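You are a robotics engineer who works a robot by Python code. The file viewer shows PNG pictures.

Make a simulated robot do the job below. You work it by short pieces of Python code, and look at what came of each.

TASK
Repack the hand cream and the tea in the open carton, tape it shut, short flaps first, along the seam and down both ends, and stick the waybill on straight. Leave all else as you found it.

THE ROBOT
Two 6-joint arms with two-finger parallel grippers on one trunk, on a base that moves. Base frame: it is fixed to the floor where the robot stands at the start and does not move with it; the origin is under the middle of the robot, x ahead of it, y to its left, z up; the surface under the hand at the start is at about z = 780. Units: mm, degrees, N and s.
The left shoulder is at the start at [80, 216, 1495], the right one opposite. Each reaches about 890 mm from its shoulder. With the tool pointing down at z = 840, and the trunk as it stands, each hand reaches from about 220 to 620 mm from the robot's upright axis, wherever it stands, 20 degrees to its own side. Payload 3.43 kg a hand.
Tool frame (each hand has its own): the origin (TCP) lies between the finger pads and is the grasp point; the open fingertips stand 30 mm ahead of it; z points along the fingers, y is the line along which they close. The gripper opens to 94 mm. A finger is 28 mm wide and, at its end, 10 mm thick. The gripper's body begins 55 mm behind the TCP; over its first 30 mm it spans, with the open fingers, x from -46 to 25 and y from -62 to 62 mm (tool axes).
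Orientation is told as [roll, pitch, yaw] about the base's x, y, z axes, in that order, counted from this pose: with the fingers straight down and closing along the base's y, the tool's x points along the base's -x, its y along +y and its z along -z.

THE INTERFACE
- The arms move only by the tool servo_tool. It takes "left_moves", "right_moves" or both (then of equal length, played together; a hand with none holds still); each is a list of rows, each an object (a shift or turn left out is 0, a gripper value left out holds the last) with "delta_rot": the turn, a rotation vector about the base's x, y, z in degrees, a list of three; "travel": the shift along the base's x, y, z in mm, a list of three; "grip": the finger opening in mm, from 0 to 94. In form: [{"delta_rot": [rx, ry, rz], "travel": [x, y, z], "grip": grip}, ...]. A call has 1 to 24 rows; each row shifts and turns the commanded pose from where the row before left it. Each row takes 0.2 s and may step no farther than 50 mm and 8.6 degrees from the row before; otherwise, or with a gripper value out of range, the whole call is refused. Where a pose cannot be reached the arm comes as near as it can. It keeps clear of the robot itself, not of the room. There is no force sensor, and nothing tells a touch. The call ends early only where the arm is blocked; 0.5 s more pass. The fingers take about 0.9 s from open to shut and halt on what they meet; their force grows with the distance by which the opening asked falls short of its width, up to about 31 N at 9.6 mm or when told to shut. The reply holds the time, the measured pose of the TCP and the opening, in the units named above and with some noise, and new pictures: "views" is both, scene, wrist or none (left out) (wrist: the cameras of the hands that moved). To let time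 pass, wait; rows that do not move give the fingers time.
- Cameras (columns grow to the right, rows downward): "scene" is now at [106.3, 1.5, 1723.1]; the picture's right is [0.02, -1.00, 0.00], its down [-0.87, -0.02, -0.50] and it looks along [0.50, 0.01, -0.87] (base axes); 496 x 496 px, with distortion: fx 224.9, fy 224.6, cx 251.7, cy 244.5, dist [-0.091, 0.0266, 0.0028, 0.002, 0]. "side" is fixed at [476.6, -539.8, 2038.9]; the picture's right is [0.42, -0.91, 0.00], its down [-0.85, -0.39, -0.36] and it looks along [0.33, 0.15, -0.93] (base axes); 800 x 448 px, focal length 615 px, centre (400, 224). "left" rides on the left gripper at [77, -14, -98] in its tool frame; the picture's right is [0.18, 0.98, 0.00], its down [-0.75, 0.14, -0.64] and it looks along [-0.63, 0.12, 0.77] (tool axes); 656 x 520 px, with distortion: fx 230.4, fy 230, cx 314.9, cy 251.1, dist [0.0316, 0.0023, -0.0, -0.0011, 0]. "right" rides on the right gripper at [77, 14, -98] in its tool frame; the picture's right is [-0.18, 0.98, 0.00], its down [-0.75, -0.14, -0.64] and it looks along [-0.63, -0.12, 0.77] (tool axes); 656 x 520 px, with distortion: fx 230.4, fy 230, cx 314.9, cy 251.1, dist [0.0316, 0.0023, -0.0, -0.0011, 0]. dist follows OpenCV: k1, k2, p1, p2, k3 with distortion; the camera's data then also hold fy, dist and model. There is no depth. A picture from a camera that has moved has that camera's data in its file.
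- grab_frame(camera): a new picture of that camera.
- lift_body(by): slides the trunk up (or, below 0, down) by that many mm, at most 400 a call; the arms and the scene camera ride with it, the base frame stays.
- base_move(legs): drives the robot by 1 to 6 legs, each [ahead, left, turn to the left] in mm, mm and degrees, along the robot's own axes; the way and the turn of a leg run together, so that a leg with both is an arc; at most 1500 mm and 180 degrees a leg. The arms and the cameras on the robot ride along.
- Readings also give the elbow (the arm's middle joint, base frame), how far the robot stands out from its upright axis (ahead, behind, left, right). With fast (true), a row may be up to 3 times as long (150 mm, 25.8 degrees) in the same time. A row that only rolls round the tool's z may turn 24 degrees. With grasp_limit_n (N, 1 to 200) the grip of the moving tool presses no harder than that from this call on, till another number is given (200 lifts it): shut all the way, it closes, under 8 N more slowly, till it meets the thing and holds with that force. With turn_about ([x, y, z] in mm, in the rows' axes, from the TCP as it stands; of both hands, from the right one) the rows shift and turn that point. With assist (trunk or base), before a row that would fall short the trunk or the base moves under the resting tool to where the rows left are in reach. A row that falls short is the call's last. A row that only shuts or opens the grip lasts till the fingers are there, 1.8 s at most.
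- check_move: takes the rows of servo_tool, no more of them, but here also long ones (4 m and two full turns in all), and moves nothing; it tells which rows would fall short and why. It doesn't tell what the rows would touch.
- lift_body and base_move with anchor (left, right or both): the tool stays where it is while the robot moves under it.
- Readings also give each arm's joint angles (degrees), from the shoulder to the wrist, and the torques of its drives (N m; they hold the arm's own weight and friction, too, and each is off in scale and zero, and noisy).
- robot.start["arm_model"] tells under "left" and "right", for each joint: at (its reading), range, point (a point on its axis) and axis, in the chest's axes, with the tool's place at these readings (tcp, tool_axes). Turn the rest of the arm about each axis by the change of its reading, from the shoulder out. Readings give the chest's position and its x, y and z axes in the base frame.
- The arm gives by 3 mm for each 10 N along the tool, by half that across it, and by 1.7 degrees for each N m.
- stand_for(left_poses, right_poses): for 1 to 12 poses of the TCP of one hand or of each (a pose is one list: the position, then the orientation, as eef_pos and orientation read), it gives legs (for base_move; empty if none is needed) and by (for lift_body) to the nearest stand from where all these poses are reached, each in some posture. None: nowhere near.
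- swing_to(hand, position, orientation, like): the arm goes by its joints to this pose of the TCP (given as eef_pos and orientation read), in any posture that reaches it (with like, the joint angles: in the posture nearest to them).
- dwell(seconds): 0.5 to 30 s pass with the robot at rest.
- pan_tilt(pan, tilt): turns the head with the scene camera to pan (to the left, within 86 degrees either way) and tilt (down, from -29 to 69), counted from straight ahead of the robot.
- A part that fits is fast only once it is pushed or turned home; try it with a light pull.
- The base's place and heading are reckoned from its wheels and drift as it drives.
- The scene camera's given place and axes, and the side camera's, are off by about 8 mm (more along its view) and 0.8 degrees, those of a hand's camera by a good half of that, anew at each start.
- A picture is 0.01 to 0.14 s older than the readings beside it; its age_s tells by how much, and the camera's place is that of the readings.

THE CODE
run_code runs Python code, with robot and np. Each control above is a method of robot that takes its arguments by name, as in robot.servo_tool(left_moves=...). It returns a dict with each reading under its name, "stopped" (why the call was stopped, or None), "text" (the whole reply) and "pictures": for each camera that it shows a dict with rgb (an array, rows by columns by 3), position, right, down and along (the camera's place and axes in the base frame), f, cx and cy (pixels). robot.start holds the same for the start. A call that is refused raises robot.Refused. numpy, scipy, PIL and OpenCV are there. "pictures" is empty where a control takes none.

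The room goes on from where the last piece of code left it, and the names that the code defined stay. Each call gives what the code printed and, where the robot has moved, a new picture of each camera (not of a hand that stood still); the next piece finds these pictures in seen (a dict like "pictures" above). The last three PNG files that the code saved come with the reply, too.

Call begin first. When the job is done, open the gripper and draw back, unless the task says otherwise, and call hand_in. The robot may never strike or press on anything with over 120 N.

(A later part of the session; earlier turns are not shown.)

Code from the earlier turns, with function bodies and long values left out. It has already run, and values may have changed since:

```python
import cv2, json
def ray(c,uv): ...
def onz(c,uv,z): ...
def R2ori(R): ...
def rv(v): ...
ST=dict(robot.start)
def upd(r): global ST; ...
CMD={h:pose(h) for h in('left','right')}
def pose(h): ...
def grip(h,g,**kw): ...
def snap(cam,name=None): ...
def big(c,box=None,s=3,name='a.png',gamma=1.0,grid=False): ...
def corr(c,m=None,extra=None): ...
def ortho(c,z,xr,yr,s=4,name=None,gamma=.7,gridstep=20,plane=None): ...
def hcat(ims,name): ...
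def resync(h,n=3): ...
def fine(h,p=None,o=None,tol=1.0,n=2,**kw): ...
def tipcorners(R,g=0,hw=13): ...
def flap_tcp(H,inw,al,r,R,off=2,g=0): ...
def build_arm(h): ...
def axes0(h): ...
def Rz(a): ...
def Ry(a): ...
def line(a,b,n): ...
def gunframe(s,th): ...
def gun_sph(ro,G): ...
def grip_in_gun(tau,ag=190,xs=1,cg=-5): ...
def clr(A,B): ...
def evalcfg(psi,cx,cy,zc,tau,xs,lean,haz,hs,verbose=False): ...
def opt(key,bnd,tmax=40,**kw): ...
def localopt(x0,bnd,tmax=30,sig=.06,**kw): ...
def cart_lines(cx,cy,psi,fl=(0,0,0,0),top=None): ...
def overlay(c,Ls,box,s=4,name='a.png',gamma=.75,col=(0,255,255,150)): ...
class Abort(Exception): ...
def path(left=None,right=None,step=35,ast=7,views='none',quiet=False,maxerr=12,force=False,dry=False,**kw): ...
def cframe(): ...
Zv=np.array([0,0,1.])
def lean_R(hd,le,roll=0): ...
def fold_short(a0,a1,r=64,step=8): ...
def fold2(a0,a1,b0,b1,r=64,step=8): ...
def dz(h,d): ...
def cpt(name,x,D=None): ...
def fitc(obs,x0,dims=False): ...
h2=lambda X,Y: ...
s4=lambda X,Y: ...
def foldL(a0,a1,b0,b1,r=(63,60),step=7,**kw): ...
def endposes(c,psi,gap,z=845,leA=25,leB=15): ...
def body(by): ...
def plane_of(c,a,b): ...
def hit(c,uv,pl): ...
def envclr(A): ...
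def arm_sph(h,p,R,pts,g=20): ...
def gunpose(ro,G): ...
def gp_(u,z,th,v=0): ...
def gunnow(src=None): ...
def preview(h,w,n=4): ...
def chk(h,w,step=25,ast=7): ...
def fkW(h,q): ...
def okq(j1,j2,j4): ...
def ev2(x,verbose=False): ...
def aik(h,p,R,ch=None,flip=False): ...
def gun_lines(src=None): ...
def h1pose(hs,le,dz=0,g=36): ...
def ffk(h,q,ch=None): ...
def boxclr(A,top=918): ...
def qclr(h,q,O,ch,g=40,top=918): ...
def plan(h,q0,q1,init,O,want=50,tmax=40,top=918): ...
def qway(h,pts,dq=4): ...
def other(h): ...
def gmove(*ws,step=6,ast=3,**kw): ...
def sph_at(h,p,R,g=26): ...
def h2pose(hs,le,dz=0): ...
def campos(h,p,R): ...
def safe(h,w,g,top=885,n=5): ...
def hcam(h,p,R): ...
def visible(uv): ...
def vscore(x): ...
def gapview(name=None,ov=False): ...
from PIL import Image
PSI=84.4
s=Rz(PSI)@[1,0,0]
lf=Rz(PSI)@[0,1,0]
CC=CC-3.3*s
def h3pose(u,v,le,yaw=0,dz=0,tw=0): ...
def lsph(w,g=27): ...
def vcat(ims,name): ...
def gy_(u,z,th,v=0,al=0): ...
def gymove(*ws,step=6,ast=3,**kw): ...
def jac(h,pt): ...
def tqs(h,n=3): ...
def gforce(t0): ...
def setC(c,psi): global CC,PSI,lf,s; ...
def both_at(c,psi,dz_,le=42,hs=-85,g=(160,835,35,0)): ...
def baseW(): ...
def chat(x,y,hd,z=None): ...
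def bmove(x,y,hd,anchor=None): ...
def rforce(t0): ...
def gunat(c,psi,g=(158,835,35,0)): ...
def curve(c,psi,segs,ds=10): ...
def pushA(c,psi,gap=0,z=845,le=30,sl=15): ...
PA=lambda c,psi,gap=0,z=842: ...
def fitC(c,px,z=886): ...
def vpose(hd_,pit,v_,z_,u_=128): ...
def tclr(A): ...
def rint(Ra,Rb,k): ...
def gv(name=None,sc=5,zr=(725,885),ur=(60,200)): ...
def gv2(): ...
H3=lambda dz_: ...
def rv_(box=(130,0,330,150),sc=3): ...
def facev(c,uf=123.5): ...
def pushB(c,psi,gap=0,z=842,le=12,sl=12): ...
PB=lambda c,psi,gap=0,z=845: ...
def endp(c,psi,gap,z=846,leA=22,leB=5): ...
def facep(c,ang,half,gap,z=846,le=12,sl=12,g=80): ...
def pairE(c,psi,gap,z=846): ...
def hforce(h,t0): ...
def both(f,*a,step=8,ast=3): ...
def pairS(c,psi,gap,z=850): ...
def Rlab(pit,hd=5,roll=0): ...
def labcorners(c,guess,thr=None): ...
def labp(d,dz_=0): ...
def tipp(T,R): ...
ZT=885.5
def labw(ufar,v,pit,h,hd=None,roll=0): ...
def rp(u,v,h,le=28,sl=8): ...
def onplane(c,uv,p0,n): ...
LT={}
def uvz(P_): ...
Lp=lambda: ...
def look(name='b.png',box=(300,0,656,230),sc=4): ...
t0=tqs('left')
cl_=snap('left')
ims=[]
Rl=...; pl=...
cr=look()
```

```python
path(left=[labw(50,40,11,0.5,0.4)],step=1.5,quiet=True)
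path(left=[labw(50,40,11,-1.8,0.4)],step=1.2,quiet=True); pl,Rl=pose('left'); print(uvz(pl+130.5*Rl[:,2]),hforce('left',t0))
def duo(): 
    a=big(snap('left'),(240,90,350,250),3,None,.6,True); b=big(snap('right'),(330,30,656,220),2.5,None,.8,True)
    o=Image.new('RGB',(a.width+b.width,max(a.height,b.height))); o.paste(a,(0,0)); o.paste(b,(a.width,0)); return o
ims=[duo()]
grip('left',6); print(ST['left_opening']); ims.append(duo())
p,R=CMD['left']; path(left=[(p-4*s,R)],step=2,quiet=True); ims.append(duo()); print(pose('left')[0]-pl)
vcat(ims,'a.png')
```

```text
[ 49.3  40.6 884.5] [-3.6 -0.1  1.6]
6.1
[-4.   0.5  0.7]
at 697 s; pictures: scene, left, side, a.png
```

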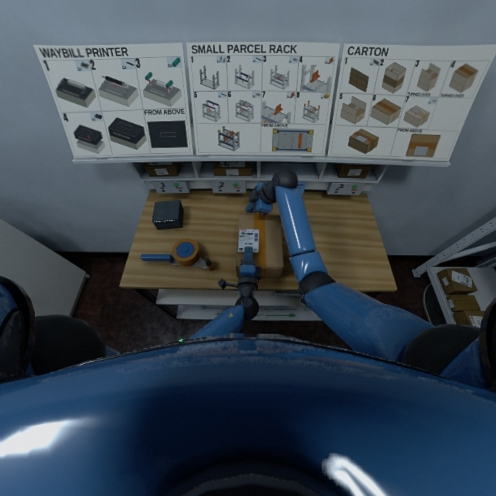

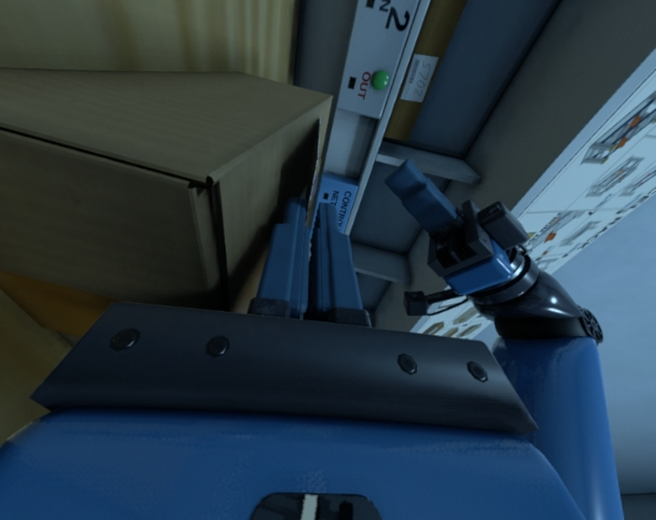

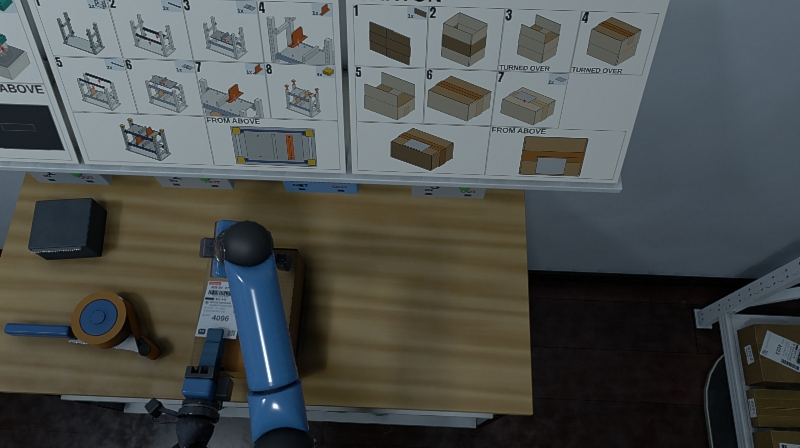

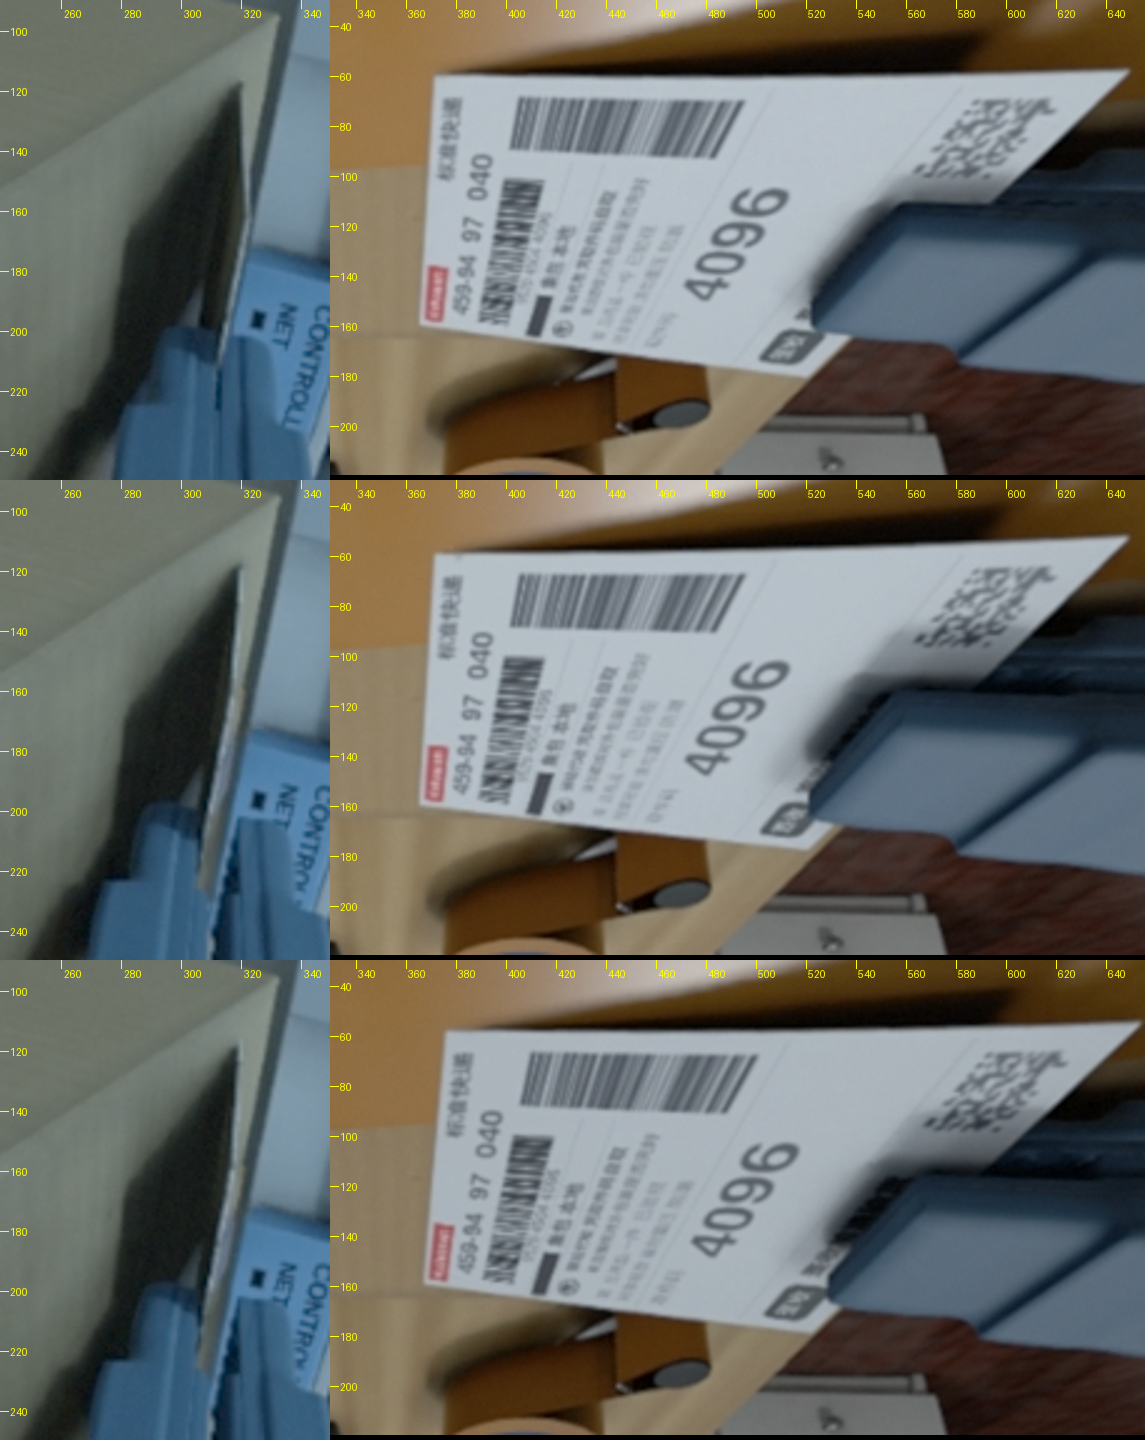

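```python
ZT=884.8
cr=snap('right')
def quad(c,roi=None,thr=150):
    g=cv2.cvtColor(c['rgb'],cv2.COLOR_RGB2GRAY); hsv=cv2.cvtColor(c['rgb'],cv2.COLOR_RGB2HSV); return g,hsv
for k,uv in dict(FR=(375.7,57.5),FL=(367,159)).items(): print(k,uvz(onz(corr(cr),uv,ZT+.5)))
def rp2(u,v,h,le=10,sl=12):
    R=rv(-lf*sl)@lean_R(lf,le); tc=tipcorners(R,0); k=tc[tc[:,2].argmin()]; return (CC+u*s+v*lf+(ZT+h)*Zv-k,R)
p,R=rp2(38,42,0); print(R.round(2),[uvz(p+t) for t in tipcorners(R,0)]); q,m,pts=aik('right',p,R); A=arm_sph('right',p,R,pts,0); print(q.round(),m,envclr(A[6:]),clr(A[3:],other('right')))
wr=[rp2(45,42,45),rp2(38,42,10)]; m2=safe('right',wr[:1],0,top=889)
if m2.min()>10:
    path(right=wr,step=12,ast=5); fine('right'); tr0=tqs('right')
    cr=snap('right'); big(cr,(200,60,600,330),3.5,'b.png',.8,True)
```

```text
FR [ 45.8   2.8 885.3]
FL [ 47.2  80.2 885.3]
[[ 0.  -1.   0.2]
 [-1.  -0.   0.2]
 [-0.2 -0.2 -1. ]] [array([ 54.7,  67.6, 893. ]), array([ 37.1,  67.6, 889.2]), array([ 55.6,  42. , 888.5]), array([ 38. ,  42. , 884.8])]
[-24.  26.   0.  77.   4. -88. -67.] 26.636163802414714 84.20997039506508 48.87201684260232
clear: arm,env,carton,table,joint*5,sing [ 85.3  41.8  42.9 149.4  99.9 245.9]
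right err [ 1.9 -2.3 -3.6] 0.3
at 700 s; pictures: scene, right, side, b.png
```

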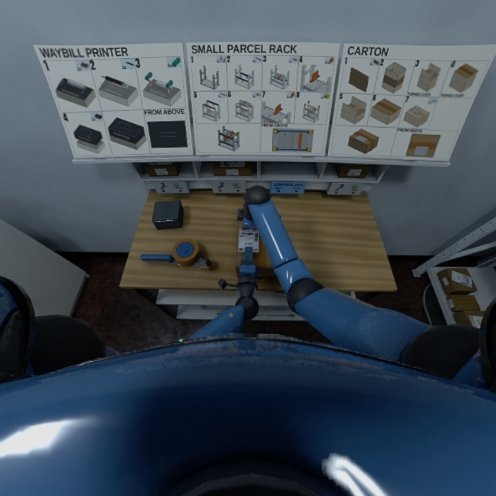

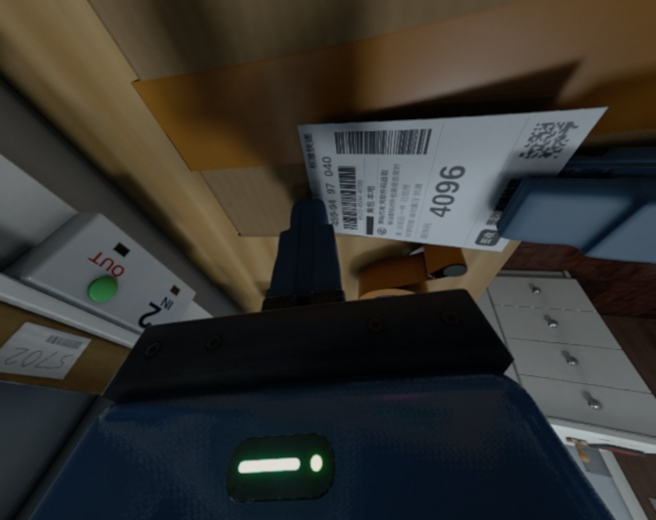

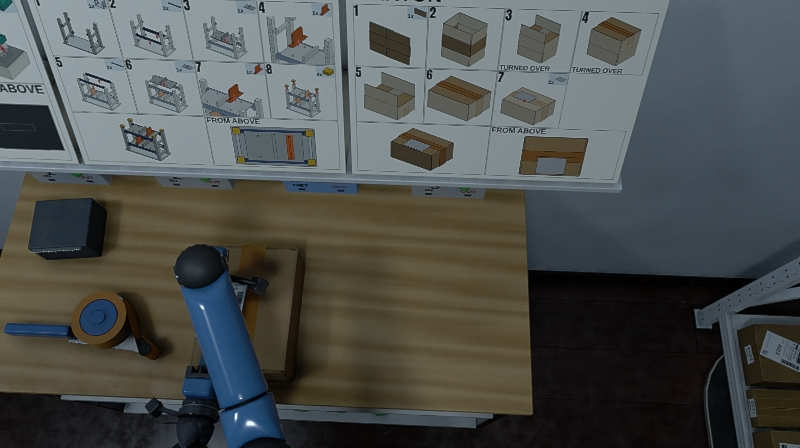

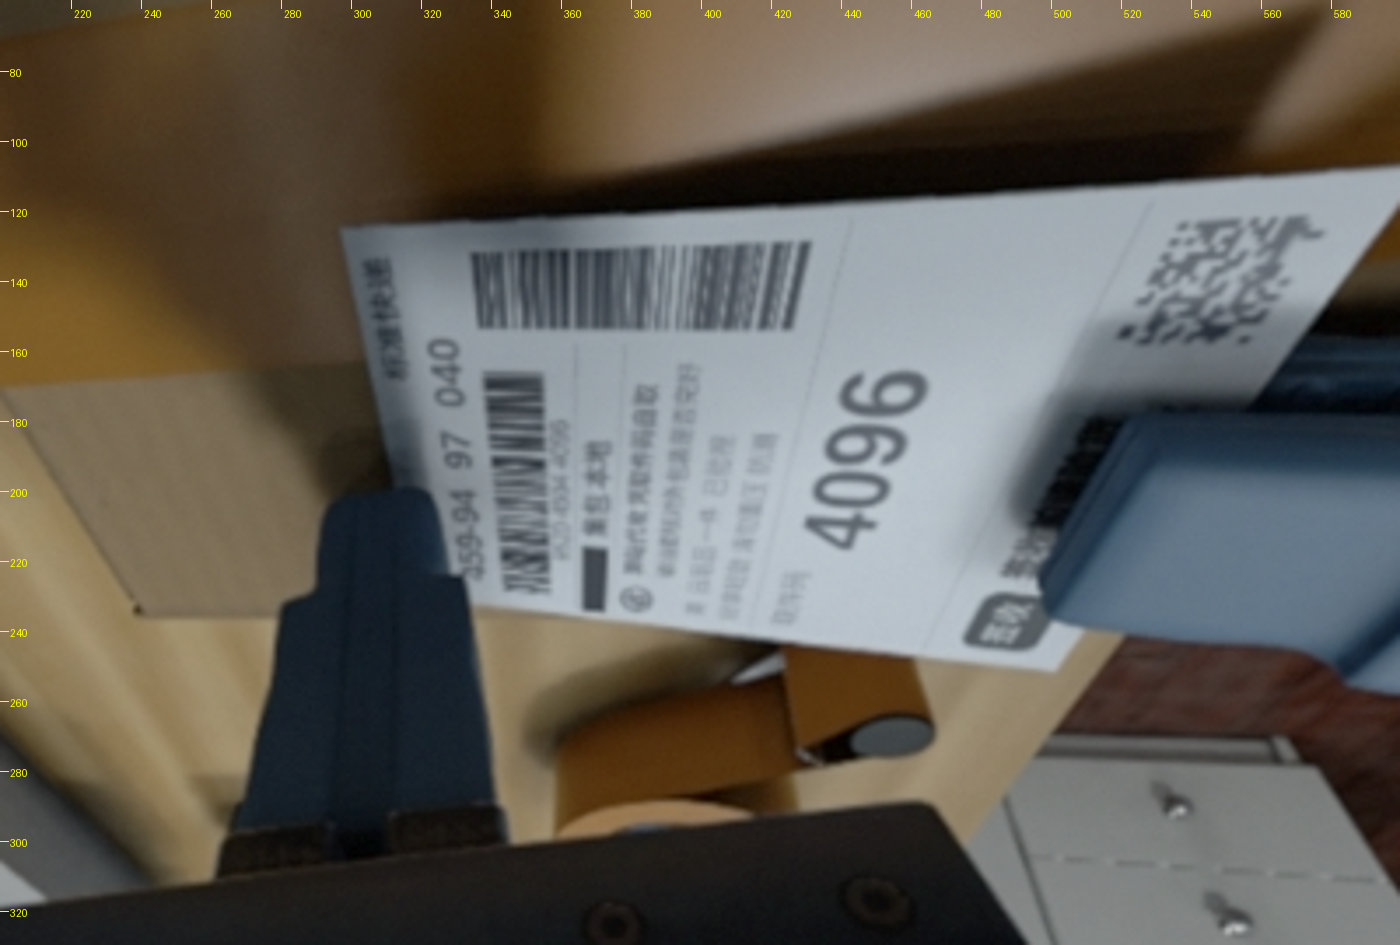

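```python
def labquad(c,thr=None):
    img=c['rgb'].astype(float); w_=img.min(2); return w_
cc_=corr(cr)
FR=onz(cc_,(297,124.5),ZT+.5); print('FR',uvz(FR))
for z_ in(899,902,905):
    NR=onz(cc_,(608.5,106.5),z_); NL=onz(cc_,(501.5,251),z_); print(z_,uvz(NR),uvz(NL),np.linalg.norm(NR-NL).round(1),np.linalg.norm(NR-FR).round(1))
for k,uv in dict(cornerFL=(238.5,235),edgeL=(350,235.5),tapeLfar=(189,170.5),tapeL2=(300,163),tapeRfar=(132,82),tapeR2=(300,51),tapeR3=(500,7)).items(): print(k,uvz(onz(cc_,uv,ZT)))
big(cr,(440,0,656,270),4,'b.png',.8,True); big(cr,(100,0,520,130),3,'a.png',.6,True)
```

```text
FR [ 46.3   1.3 885.3]
899 [-68.7   4.5 899. ] [-68.4  84.1 899. ] 79.6 115.9
902 [-66.5   3.1 902. ] [-66.3  80.4 902. ] 77.4 114.1
905 [-64.3   1.6 905. ] [-64.1  76.7 905. ] 75.1 112.4
cornerFL [120.1  84.3 884.8]
edgeL [ 25.   85.1 884.8]
tapeLfar [125.7  22.  884.8]
tapeL2 [ 50.   22.4 884.8]
tapeRfar [123.6 -25.4 884.8]
tapeR2 [ 38.3 -25.5 884.8]
tapeR3 [-30.2 -25.1 884.8]
at 700 s; pictures: b.png, a.png
```

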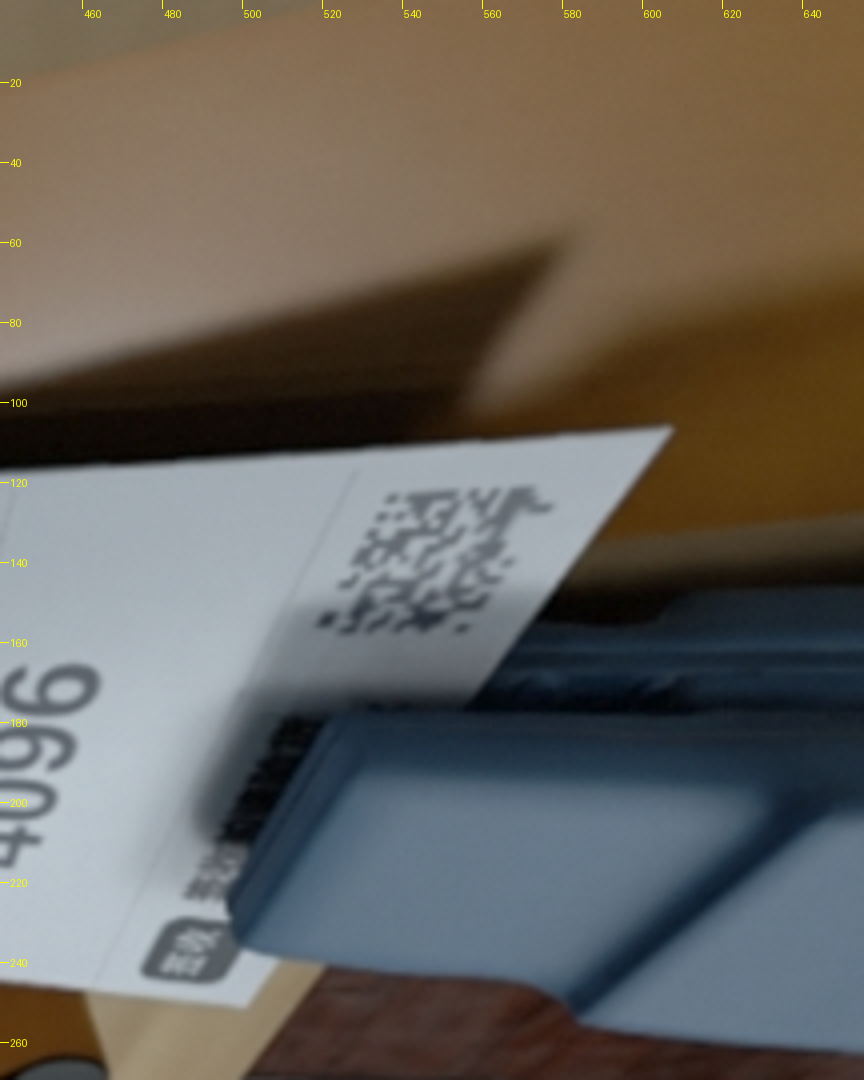

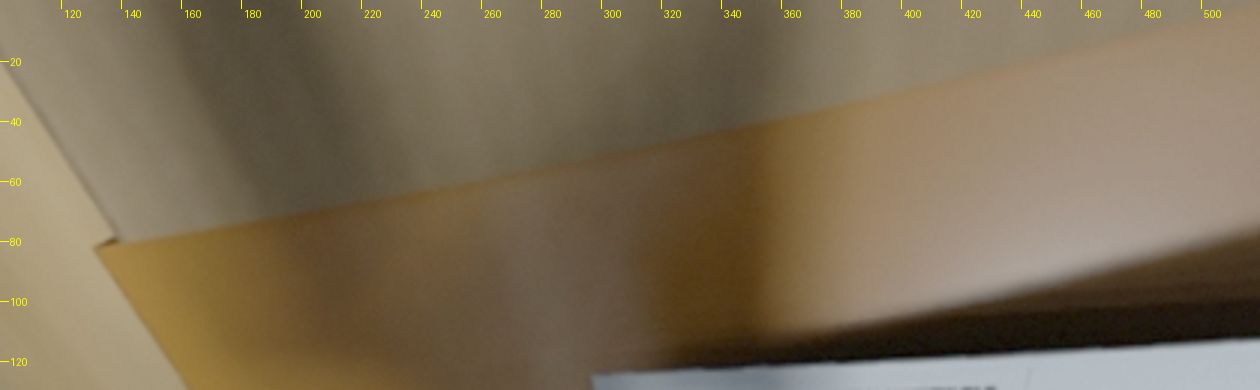

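```python
path(right=[rp2(37,40,6)],step=2,quiet=True); tr0=tqs('right')
for h_ in(3.5,2,0.8,-0.4,-1.5,-2.5):
    path(right=[rp2(37,40,h_)],step=1.2,quiet=True); F=hforce('right',tr0); p,R=pose('right'); print(h_,F,(p+tipcorners(R,0))[:,2].min().round(1))
    if F[2]>1.8: break
HH=h_
def duo(): 
    a=big(snap('left'),(240,90,350,250),3,None,.6,True); b=big(snap('right'),(270,80,656,270),2.5,None,.8,True)
    o=Image.new('RGB',(a.width+b.width,max(a.height,b.height))); o.paste(a,(0,0)); o.paste(b,(a.width,0)); return o
ims=[duo()]
p,R=CMD['left']; path(left=[(p-6*s,R)],step=2,quiet=True); ims.append(duo())
vcat(ims,'a.png')
```

```text
3.5 [ 0.3 -0.  -0.4] 888.7
2 [-0.5 -0.3  0.1] 886.5
0.8 [ 0.1 -0.6  0.1] 887.1
-0.4 [-0.2 -0.   1.7] 886.0
-1.5 [ 1.5 -0.4  2.5] 885.9
at 705 s; pictures: scene, right, left, side, a.png
```

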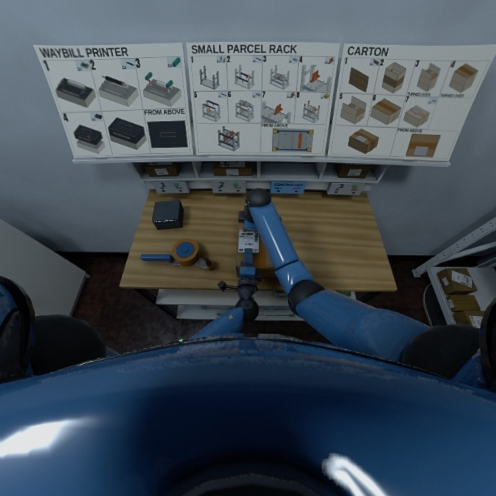

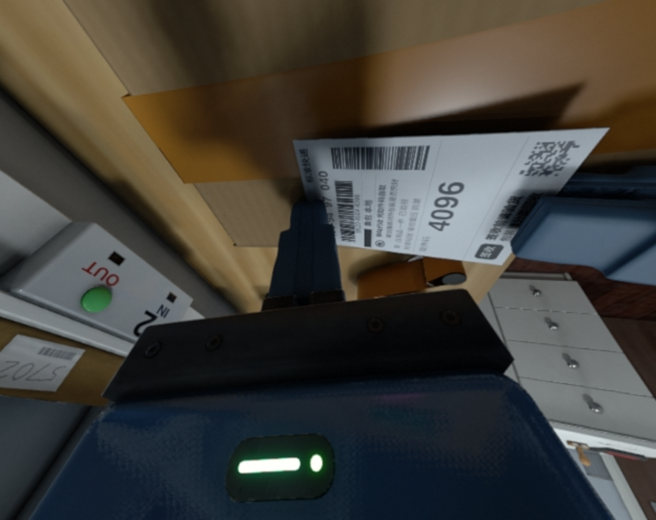

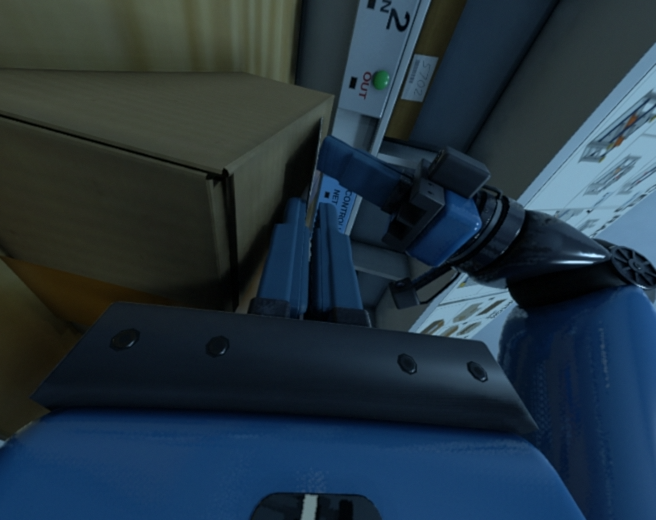

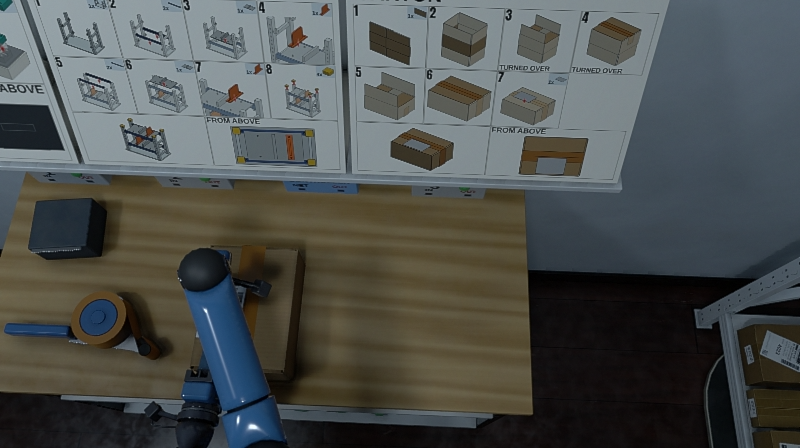

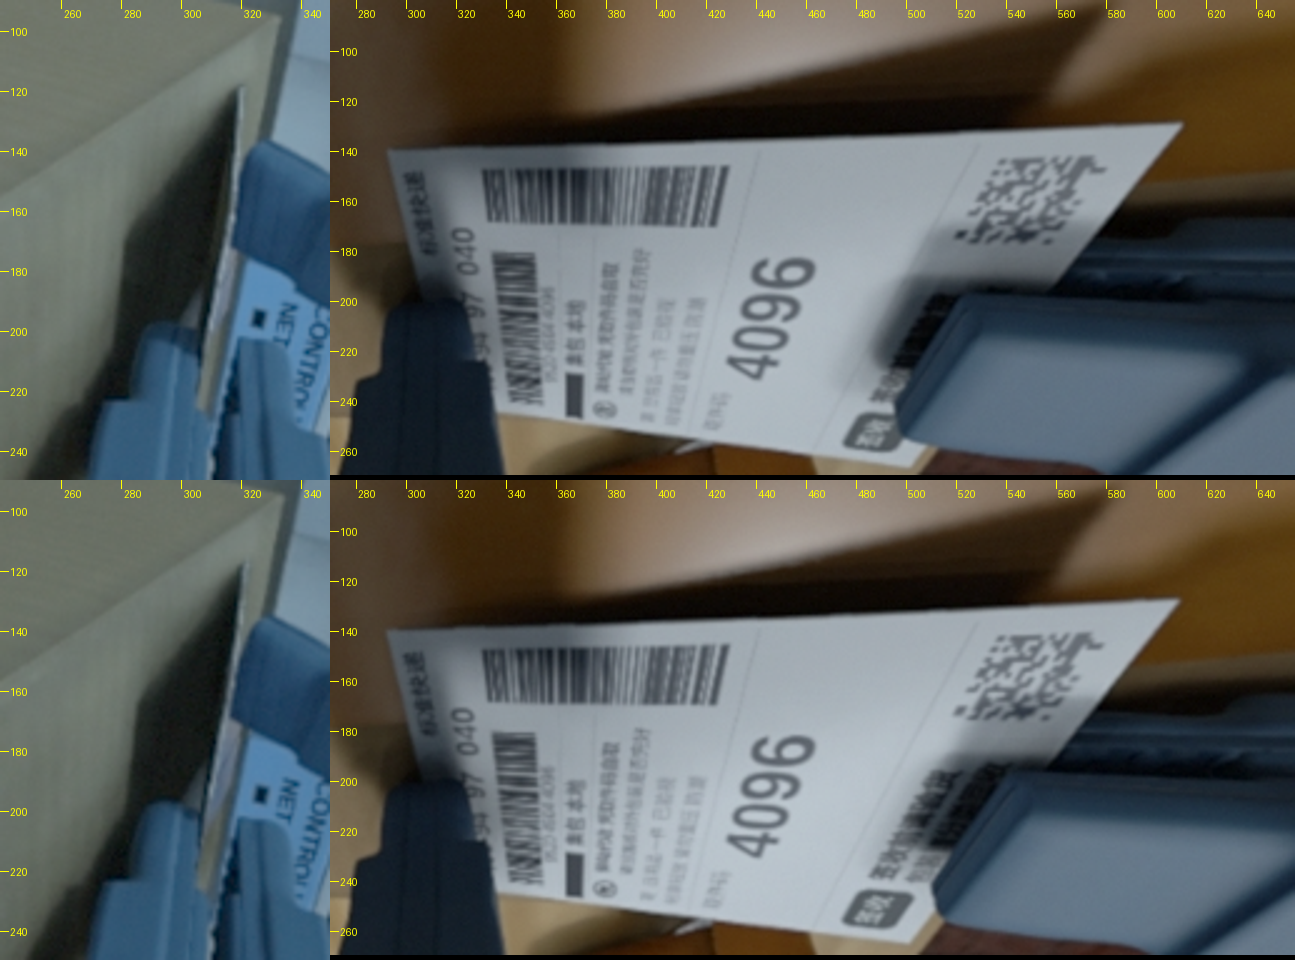

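```python
p,R=CMD['left']; path(left=[(p-5*s-1.5*Zv,R)],step=1.5,quiet=True); ims=[duo()]
p,R=CMD['left']; path(left=[(p-12*s,R)],step=2,quiet=True); ims.append(duo()); print(hforce('right',tr0))
vcat(ims,'a.png')
cr=snap('right'); ortho(cr,ZT+.5,(420,660),(-80,70),4,'o.png',.8,10)
```

```text
[-0.5 -0.4  0.6]
at 707 s; pictures: scene, left, side, a.png, o.png
```

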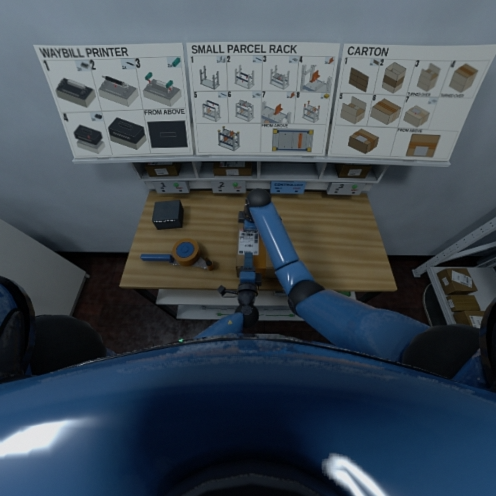

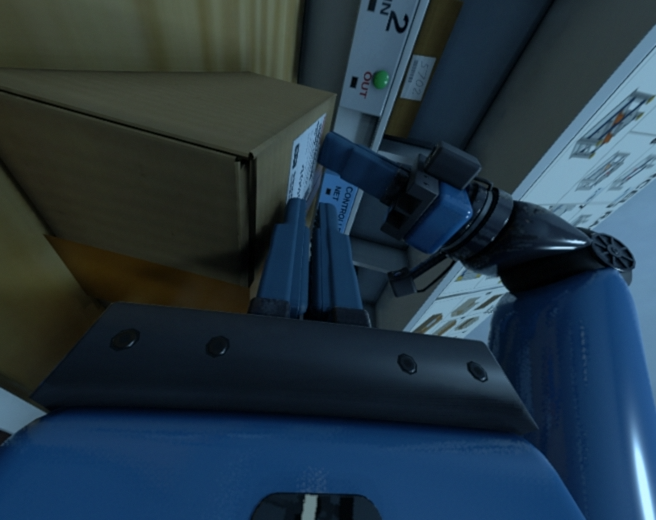

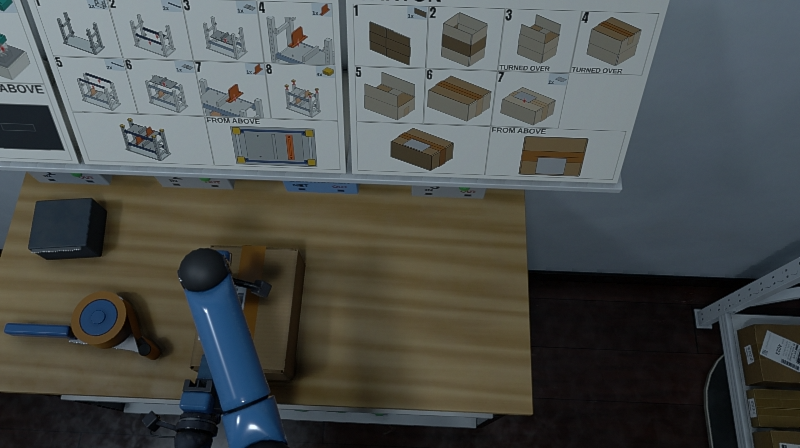

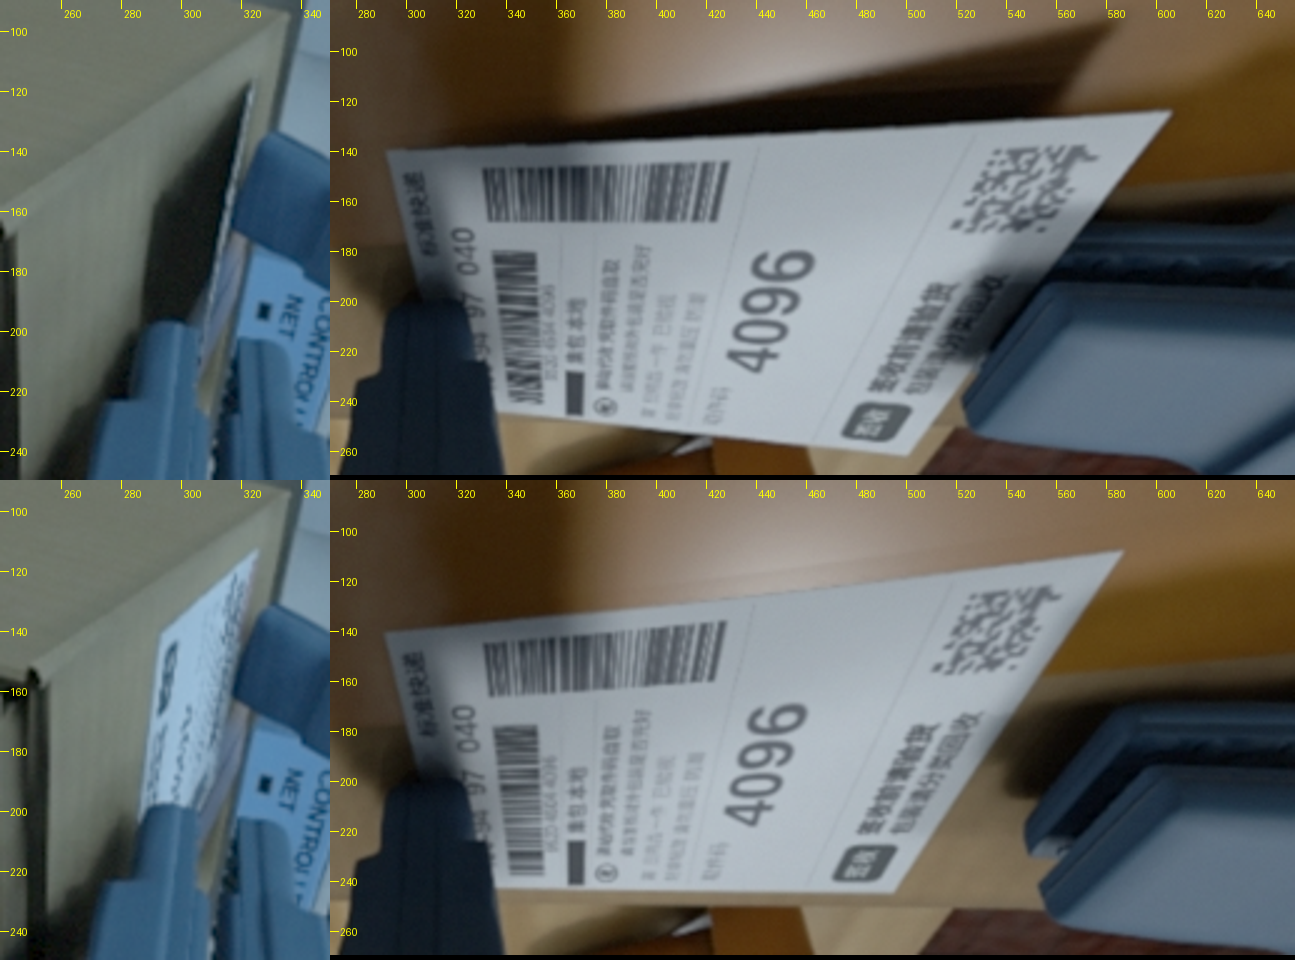

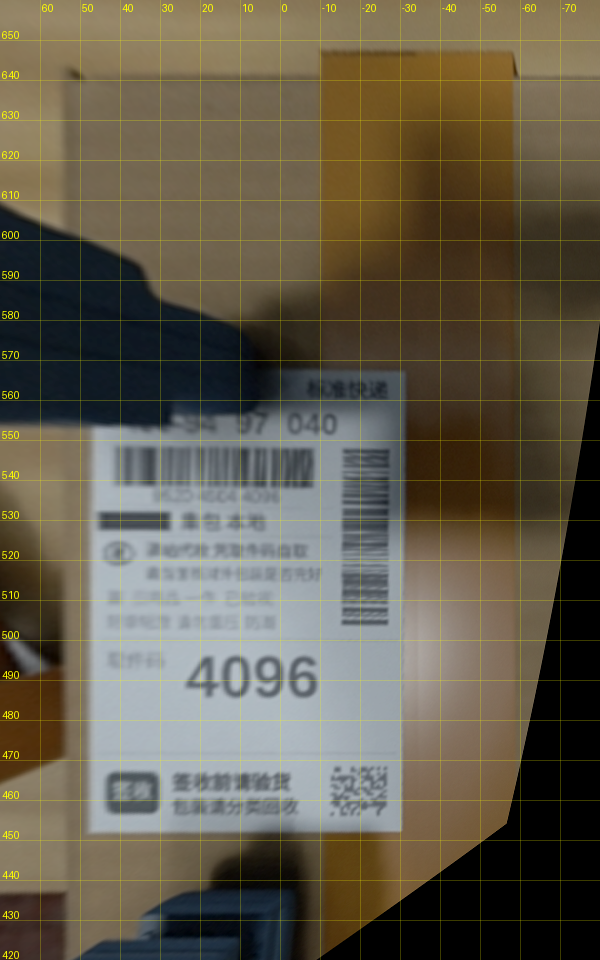

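```python
path(right=[rp2(37,40,-5.5)],step=1.5,quiet=True); print('press',hforce('right',tr0)); upd(robot.dwell(seconds=1))
p,R=CMD['left']; wl=[(p+[-25,10,25],R),(np.array([390,150,985.]),Rlab(30,5),50)]
m1=safe('left',wl,50,top=889); path(left=wl,step=15,ast=5)
path(right=[rp2(37,40,6)],step=4,quiet=True)
for u_,v_ in((-12,40),(-58,40)):
    path(right=[rp2(u_,v_,6)],step=12,quiet=True); tr0=tqs('right',2)
    path(right=[rp2(u_,v_,-5)],step=3,quiet=True); print(u_,v_,hforce('right',tr0)); upd(robot.dwell(seconds=1))
    path(right=[rp2(u_,v_,6)],step=4,quiet=True)
cr=snap('right'); ortho(cr,ZT+.5,(400,660),(-80,70),3.5,'o.png',.8,10)
```

```text
press [-1.8 -1.1  6.5]
clear: arm,env,carton,table,joint*5,sing [ 49.4 241.4 -25.4  81.1   5.3 117.7]
-12 40 [-0.2 -0.4  6.9]
-58 40 [-0.7  0.8  4.9]
at 722 s; pictures: scene, right, left, side, o.png
```

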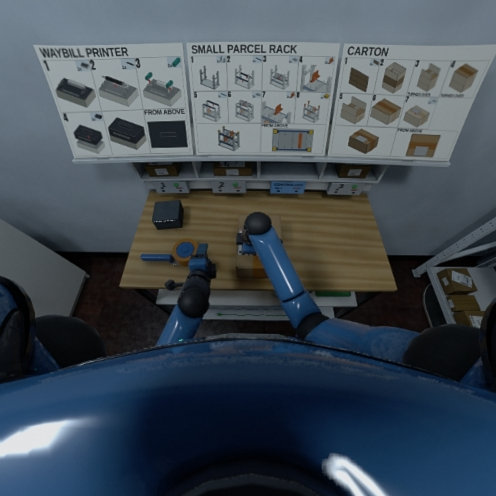

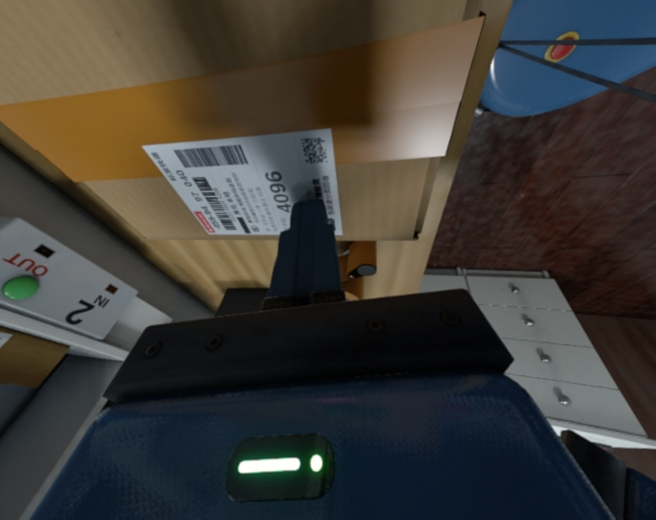

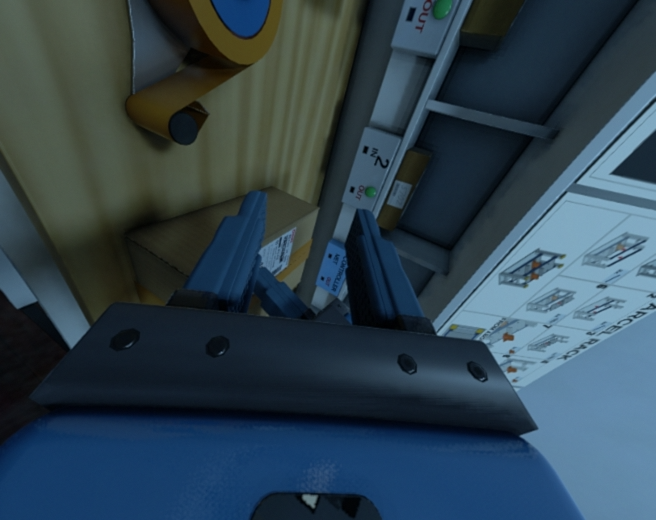

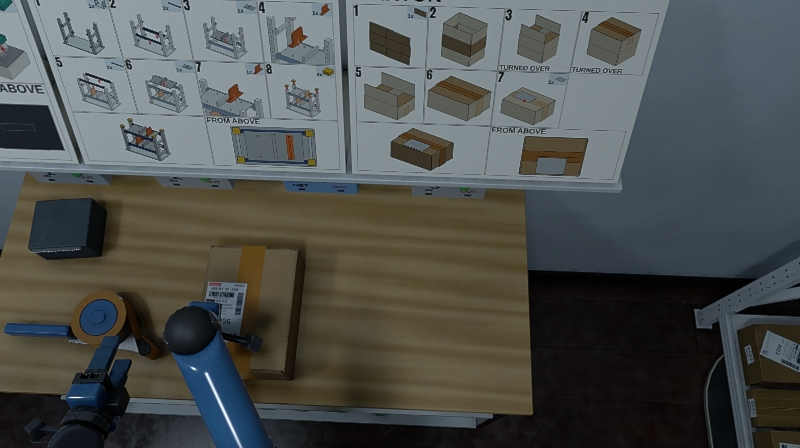

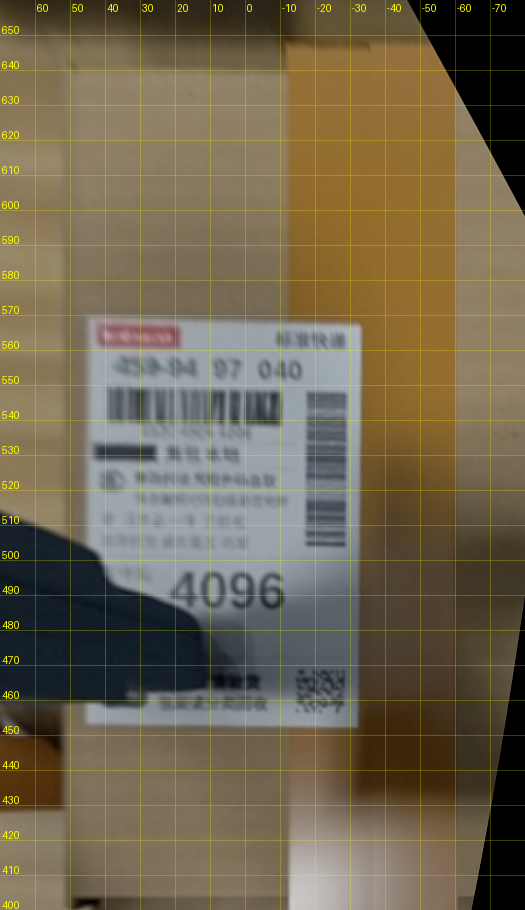

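```python
for i,v_ in enumerate((12,31,50,69)):
    ua,ub=(-61,38) if i%2==0 else (38,-61)
    path(right=[rp2(ua,v_,6)],step=12,quiet=True); tr0=tqs('right',2)
    path(right=[rp2(ua,v_,-8)],step=3,quiet=True); Fa=hforce('right',tr0)
    path(right=[rp2(ub,v_,-8)],step=6,quiet=True)
    Fb=tqs('right',2); path(right=[rp2(ub,v_,6)],step=4,quiet=True); print(v_,Fa,-hforce('right',Fb))
path(right=[rp2(-10,95,60,12,12)],step=12,quiet=True)
cr=snap('right'); ortho(cr,ZT+.5,(385,660),(-80,70),3.5,'o.png',.8,10)
```

```text
12 [-4.  -1.6 11.7] [-6.4 -0.9 10.2]
31 [-2.3 -3.6 11.7] [ 3.4 -1.4 10.9]
50 [-3.4 -1.5 10.2] [-5.6  0.2  9.8]
69 [-0.2 -0.1  9.9] [ 4.8 -0.   8.8]
at 752 s; pictures: scene, right, side, o.png
```

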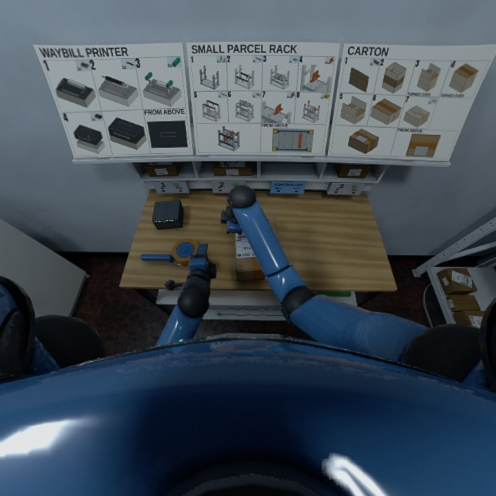

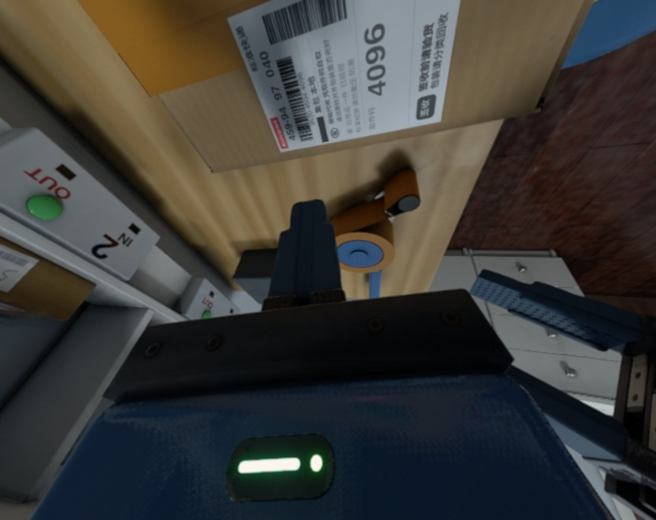

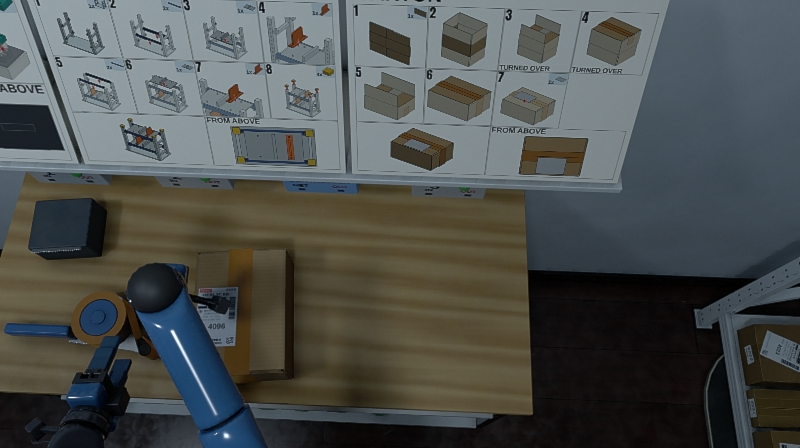

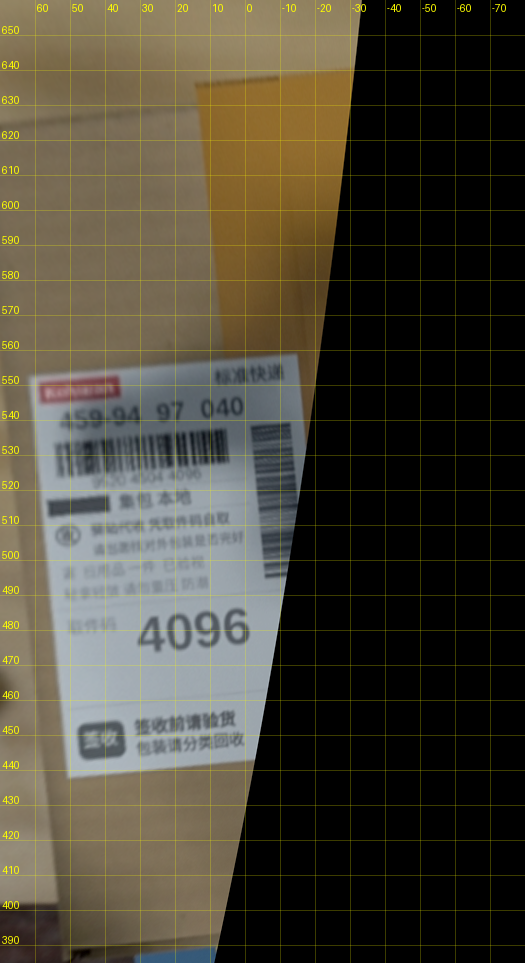

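```python
p,R=CMD['left']; path(left=[(np.array([400,260,1000.]),Rlab(40,5))],step=20,ast=5)
wr=[rp2(-10,20,85,15,12),(np.array([500,-230,990.]),rp2(0,0,0,25,12)[1])]; safe('right',wr,0,top=889); path(right=wr,step=20)
acc=np.mean([snap('side')['rgb'].astype(float) for i in range(4)],0).astype(np.uint8)
cs=snap('side'); cs['rgb']=acc; ortho(cs,887,(360,660),(-140,90),3.5,'o.png')
```

```text
clear: arm,env,carton,table,joint*5,sing [175.7  93.   63.4 169.8  19.7 269.2]
at 758 s; pictures: scene, right, left, side, o.png
```

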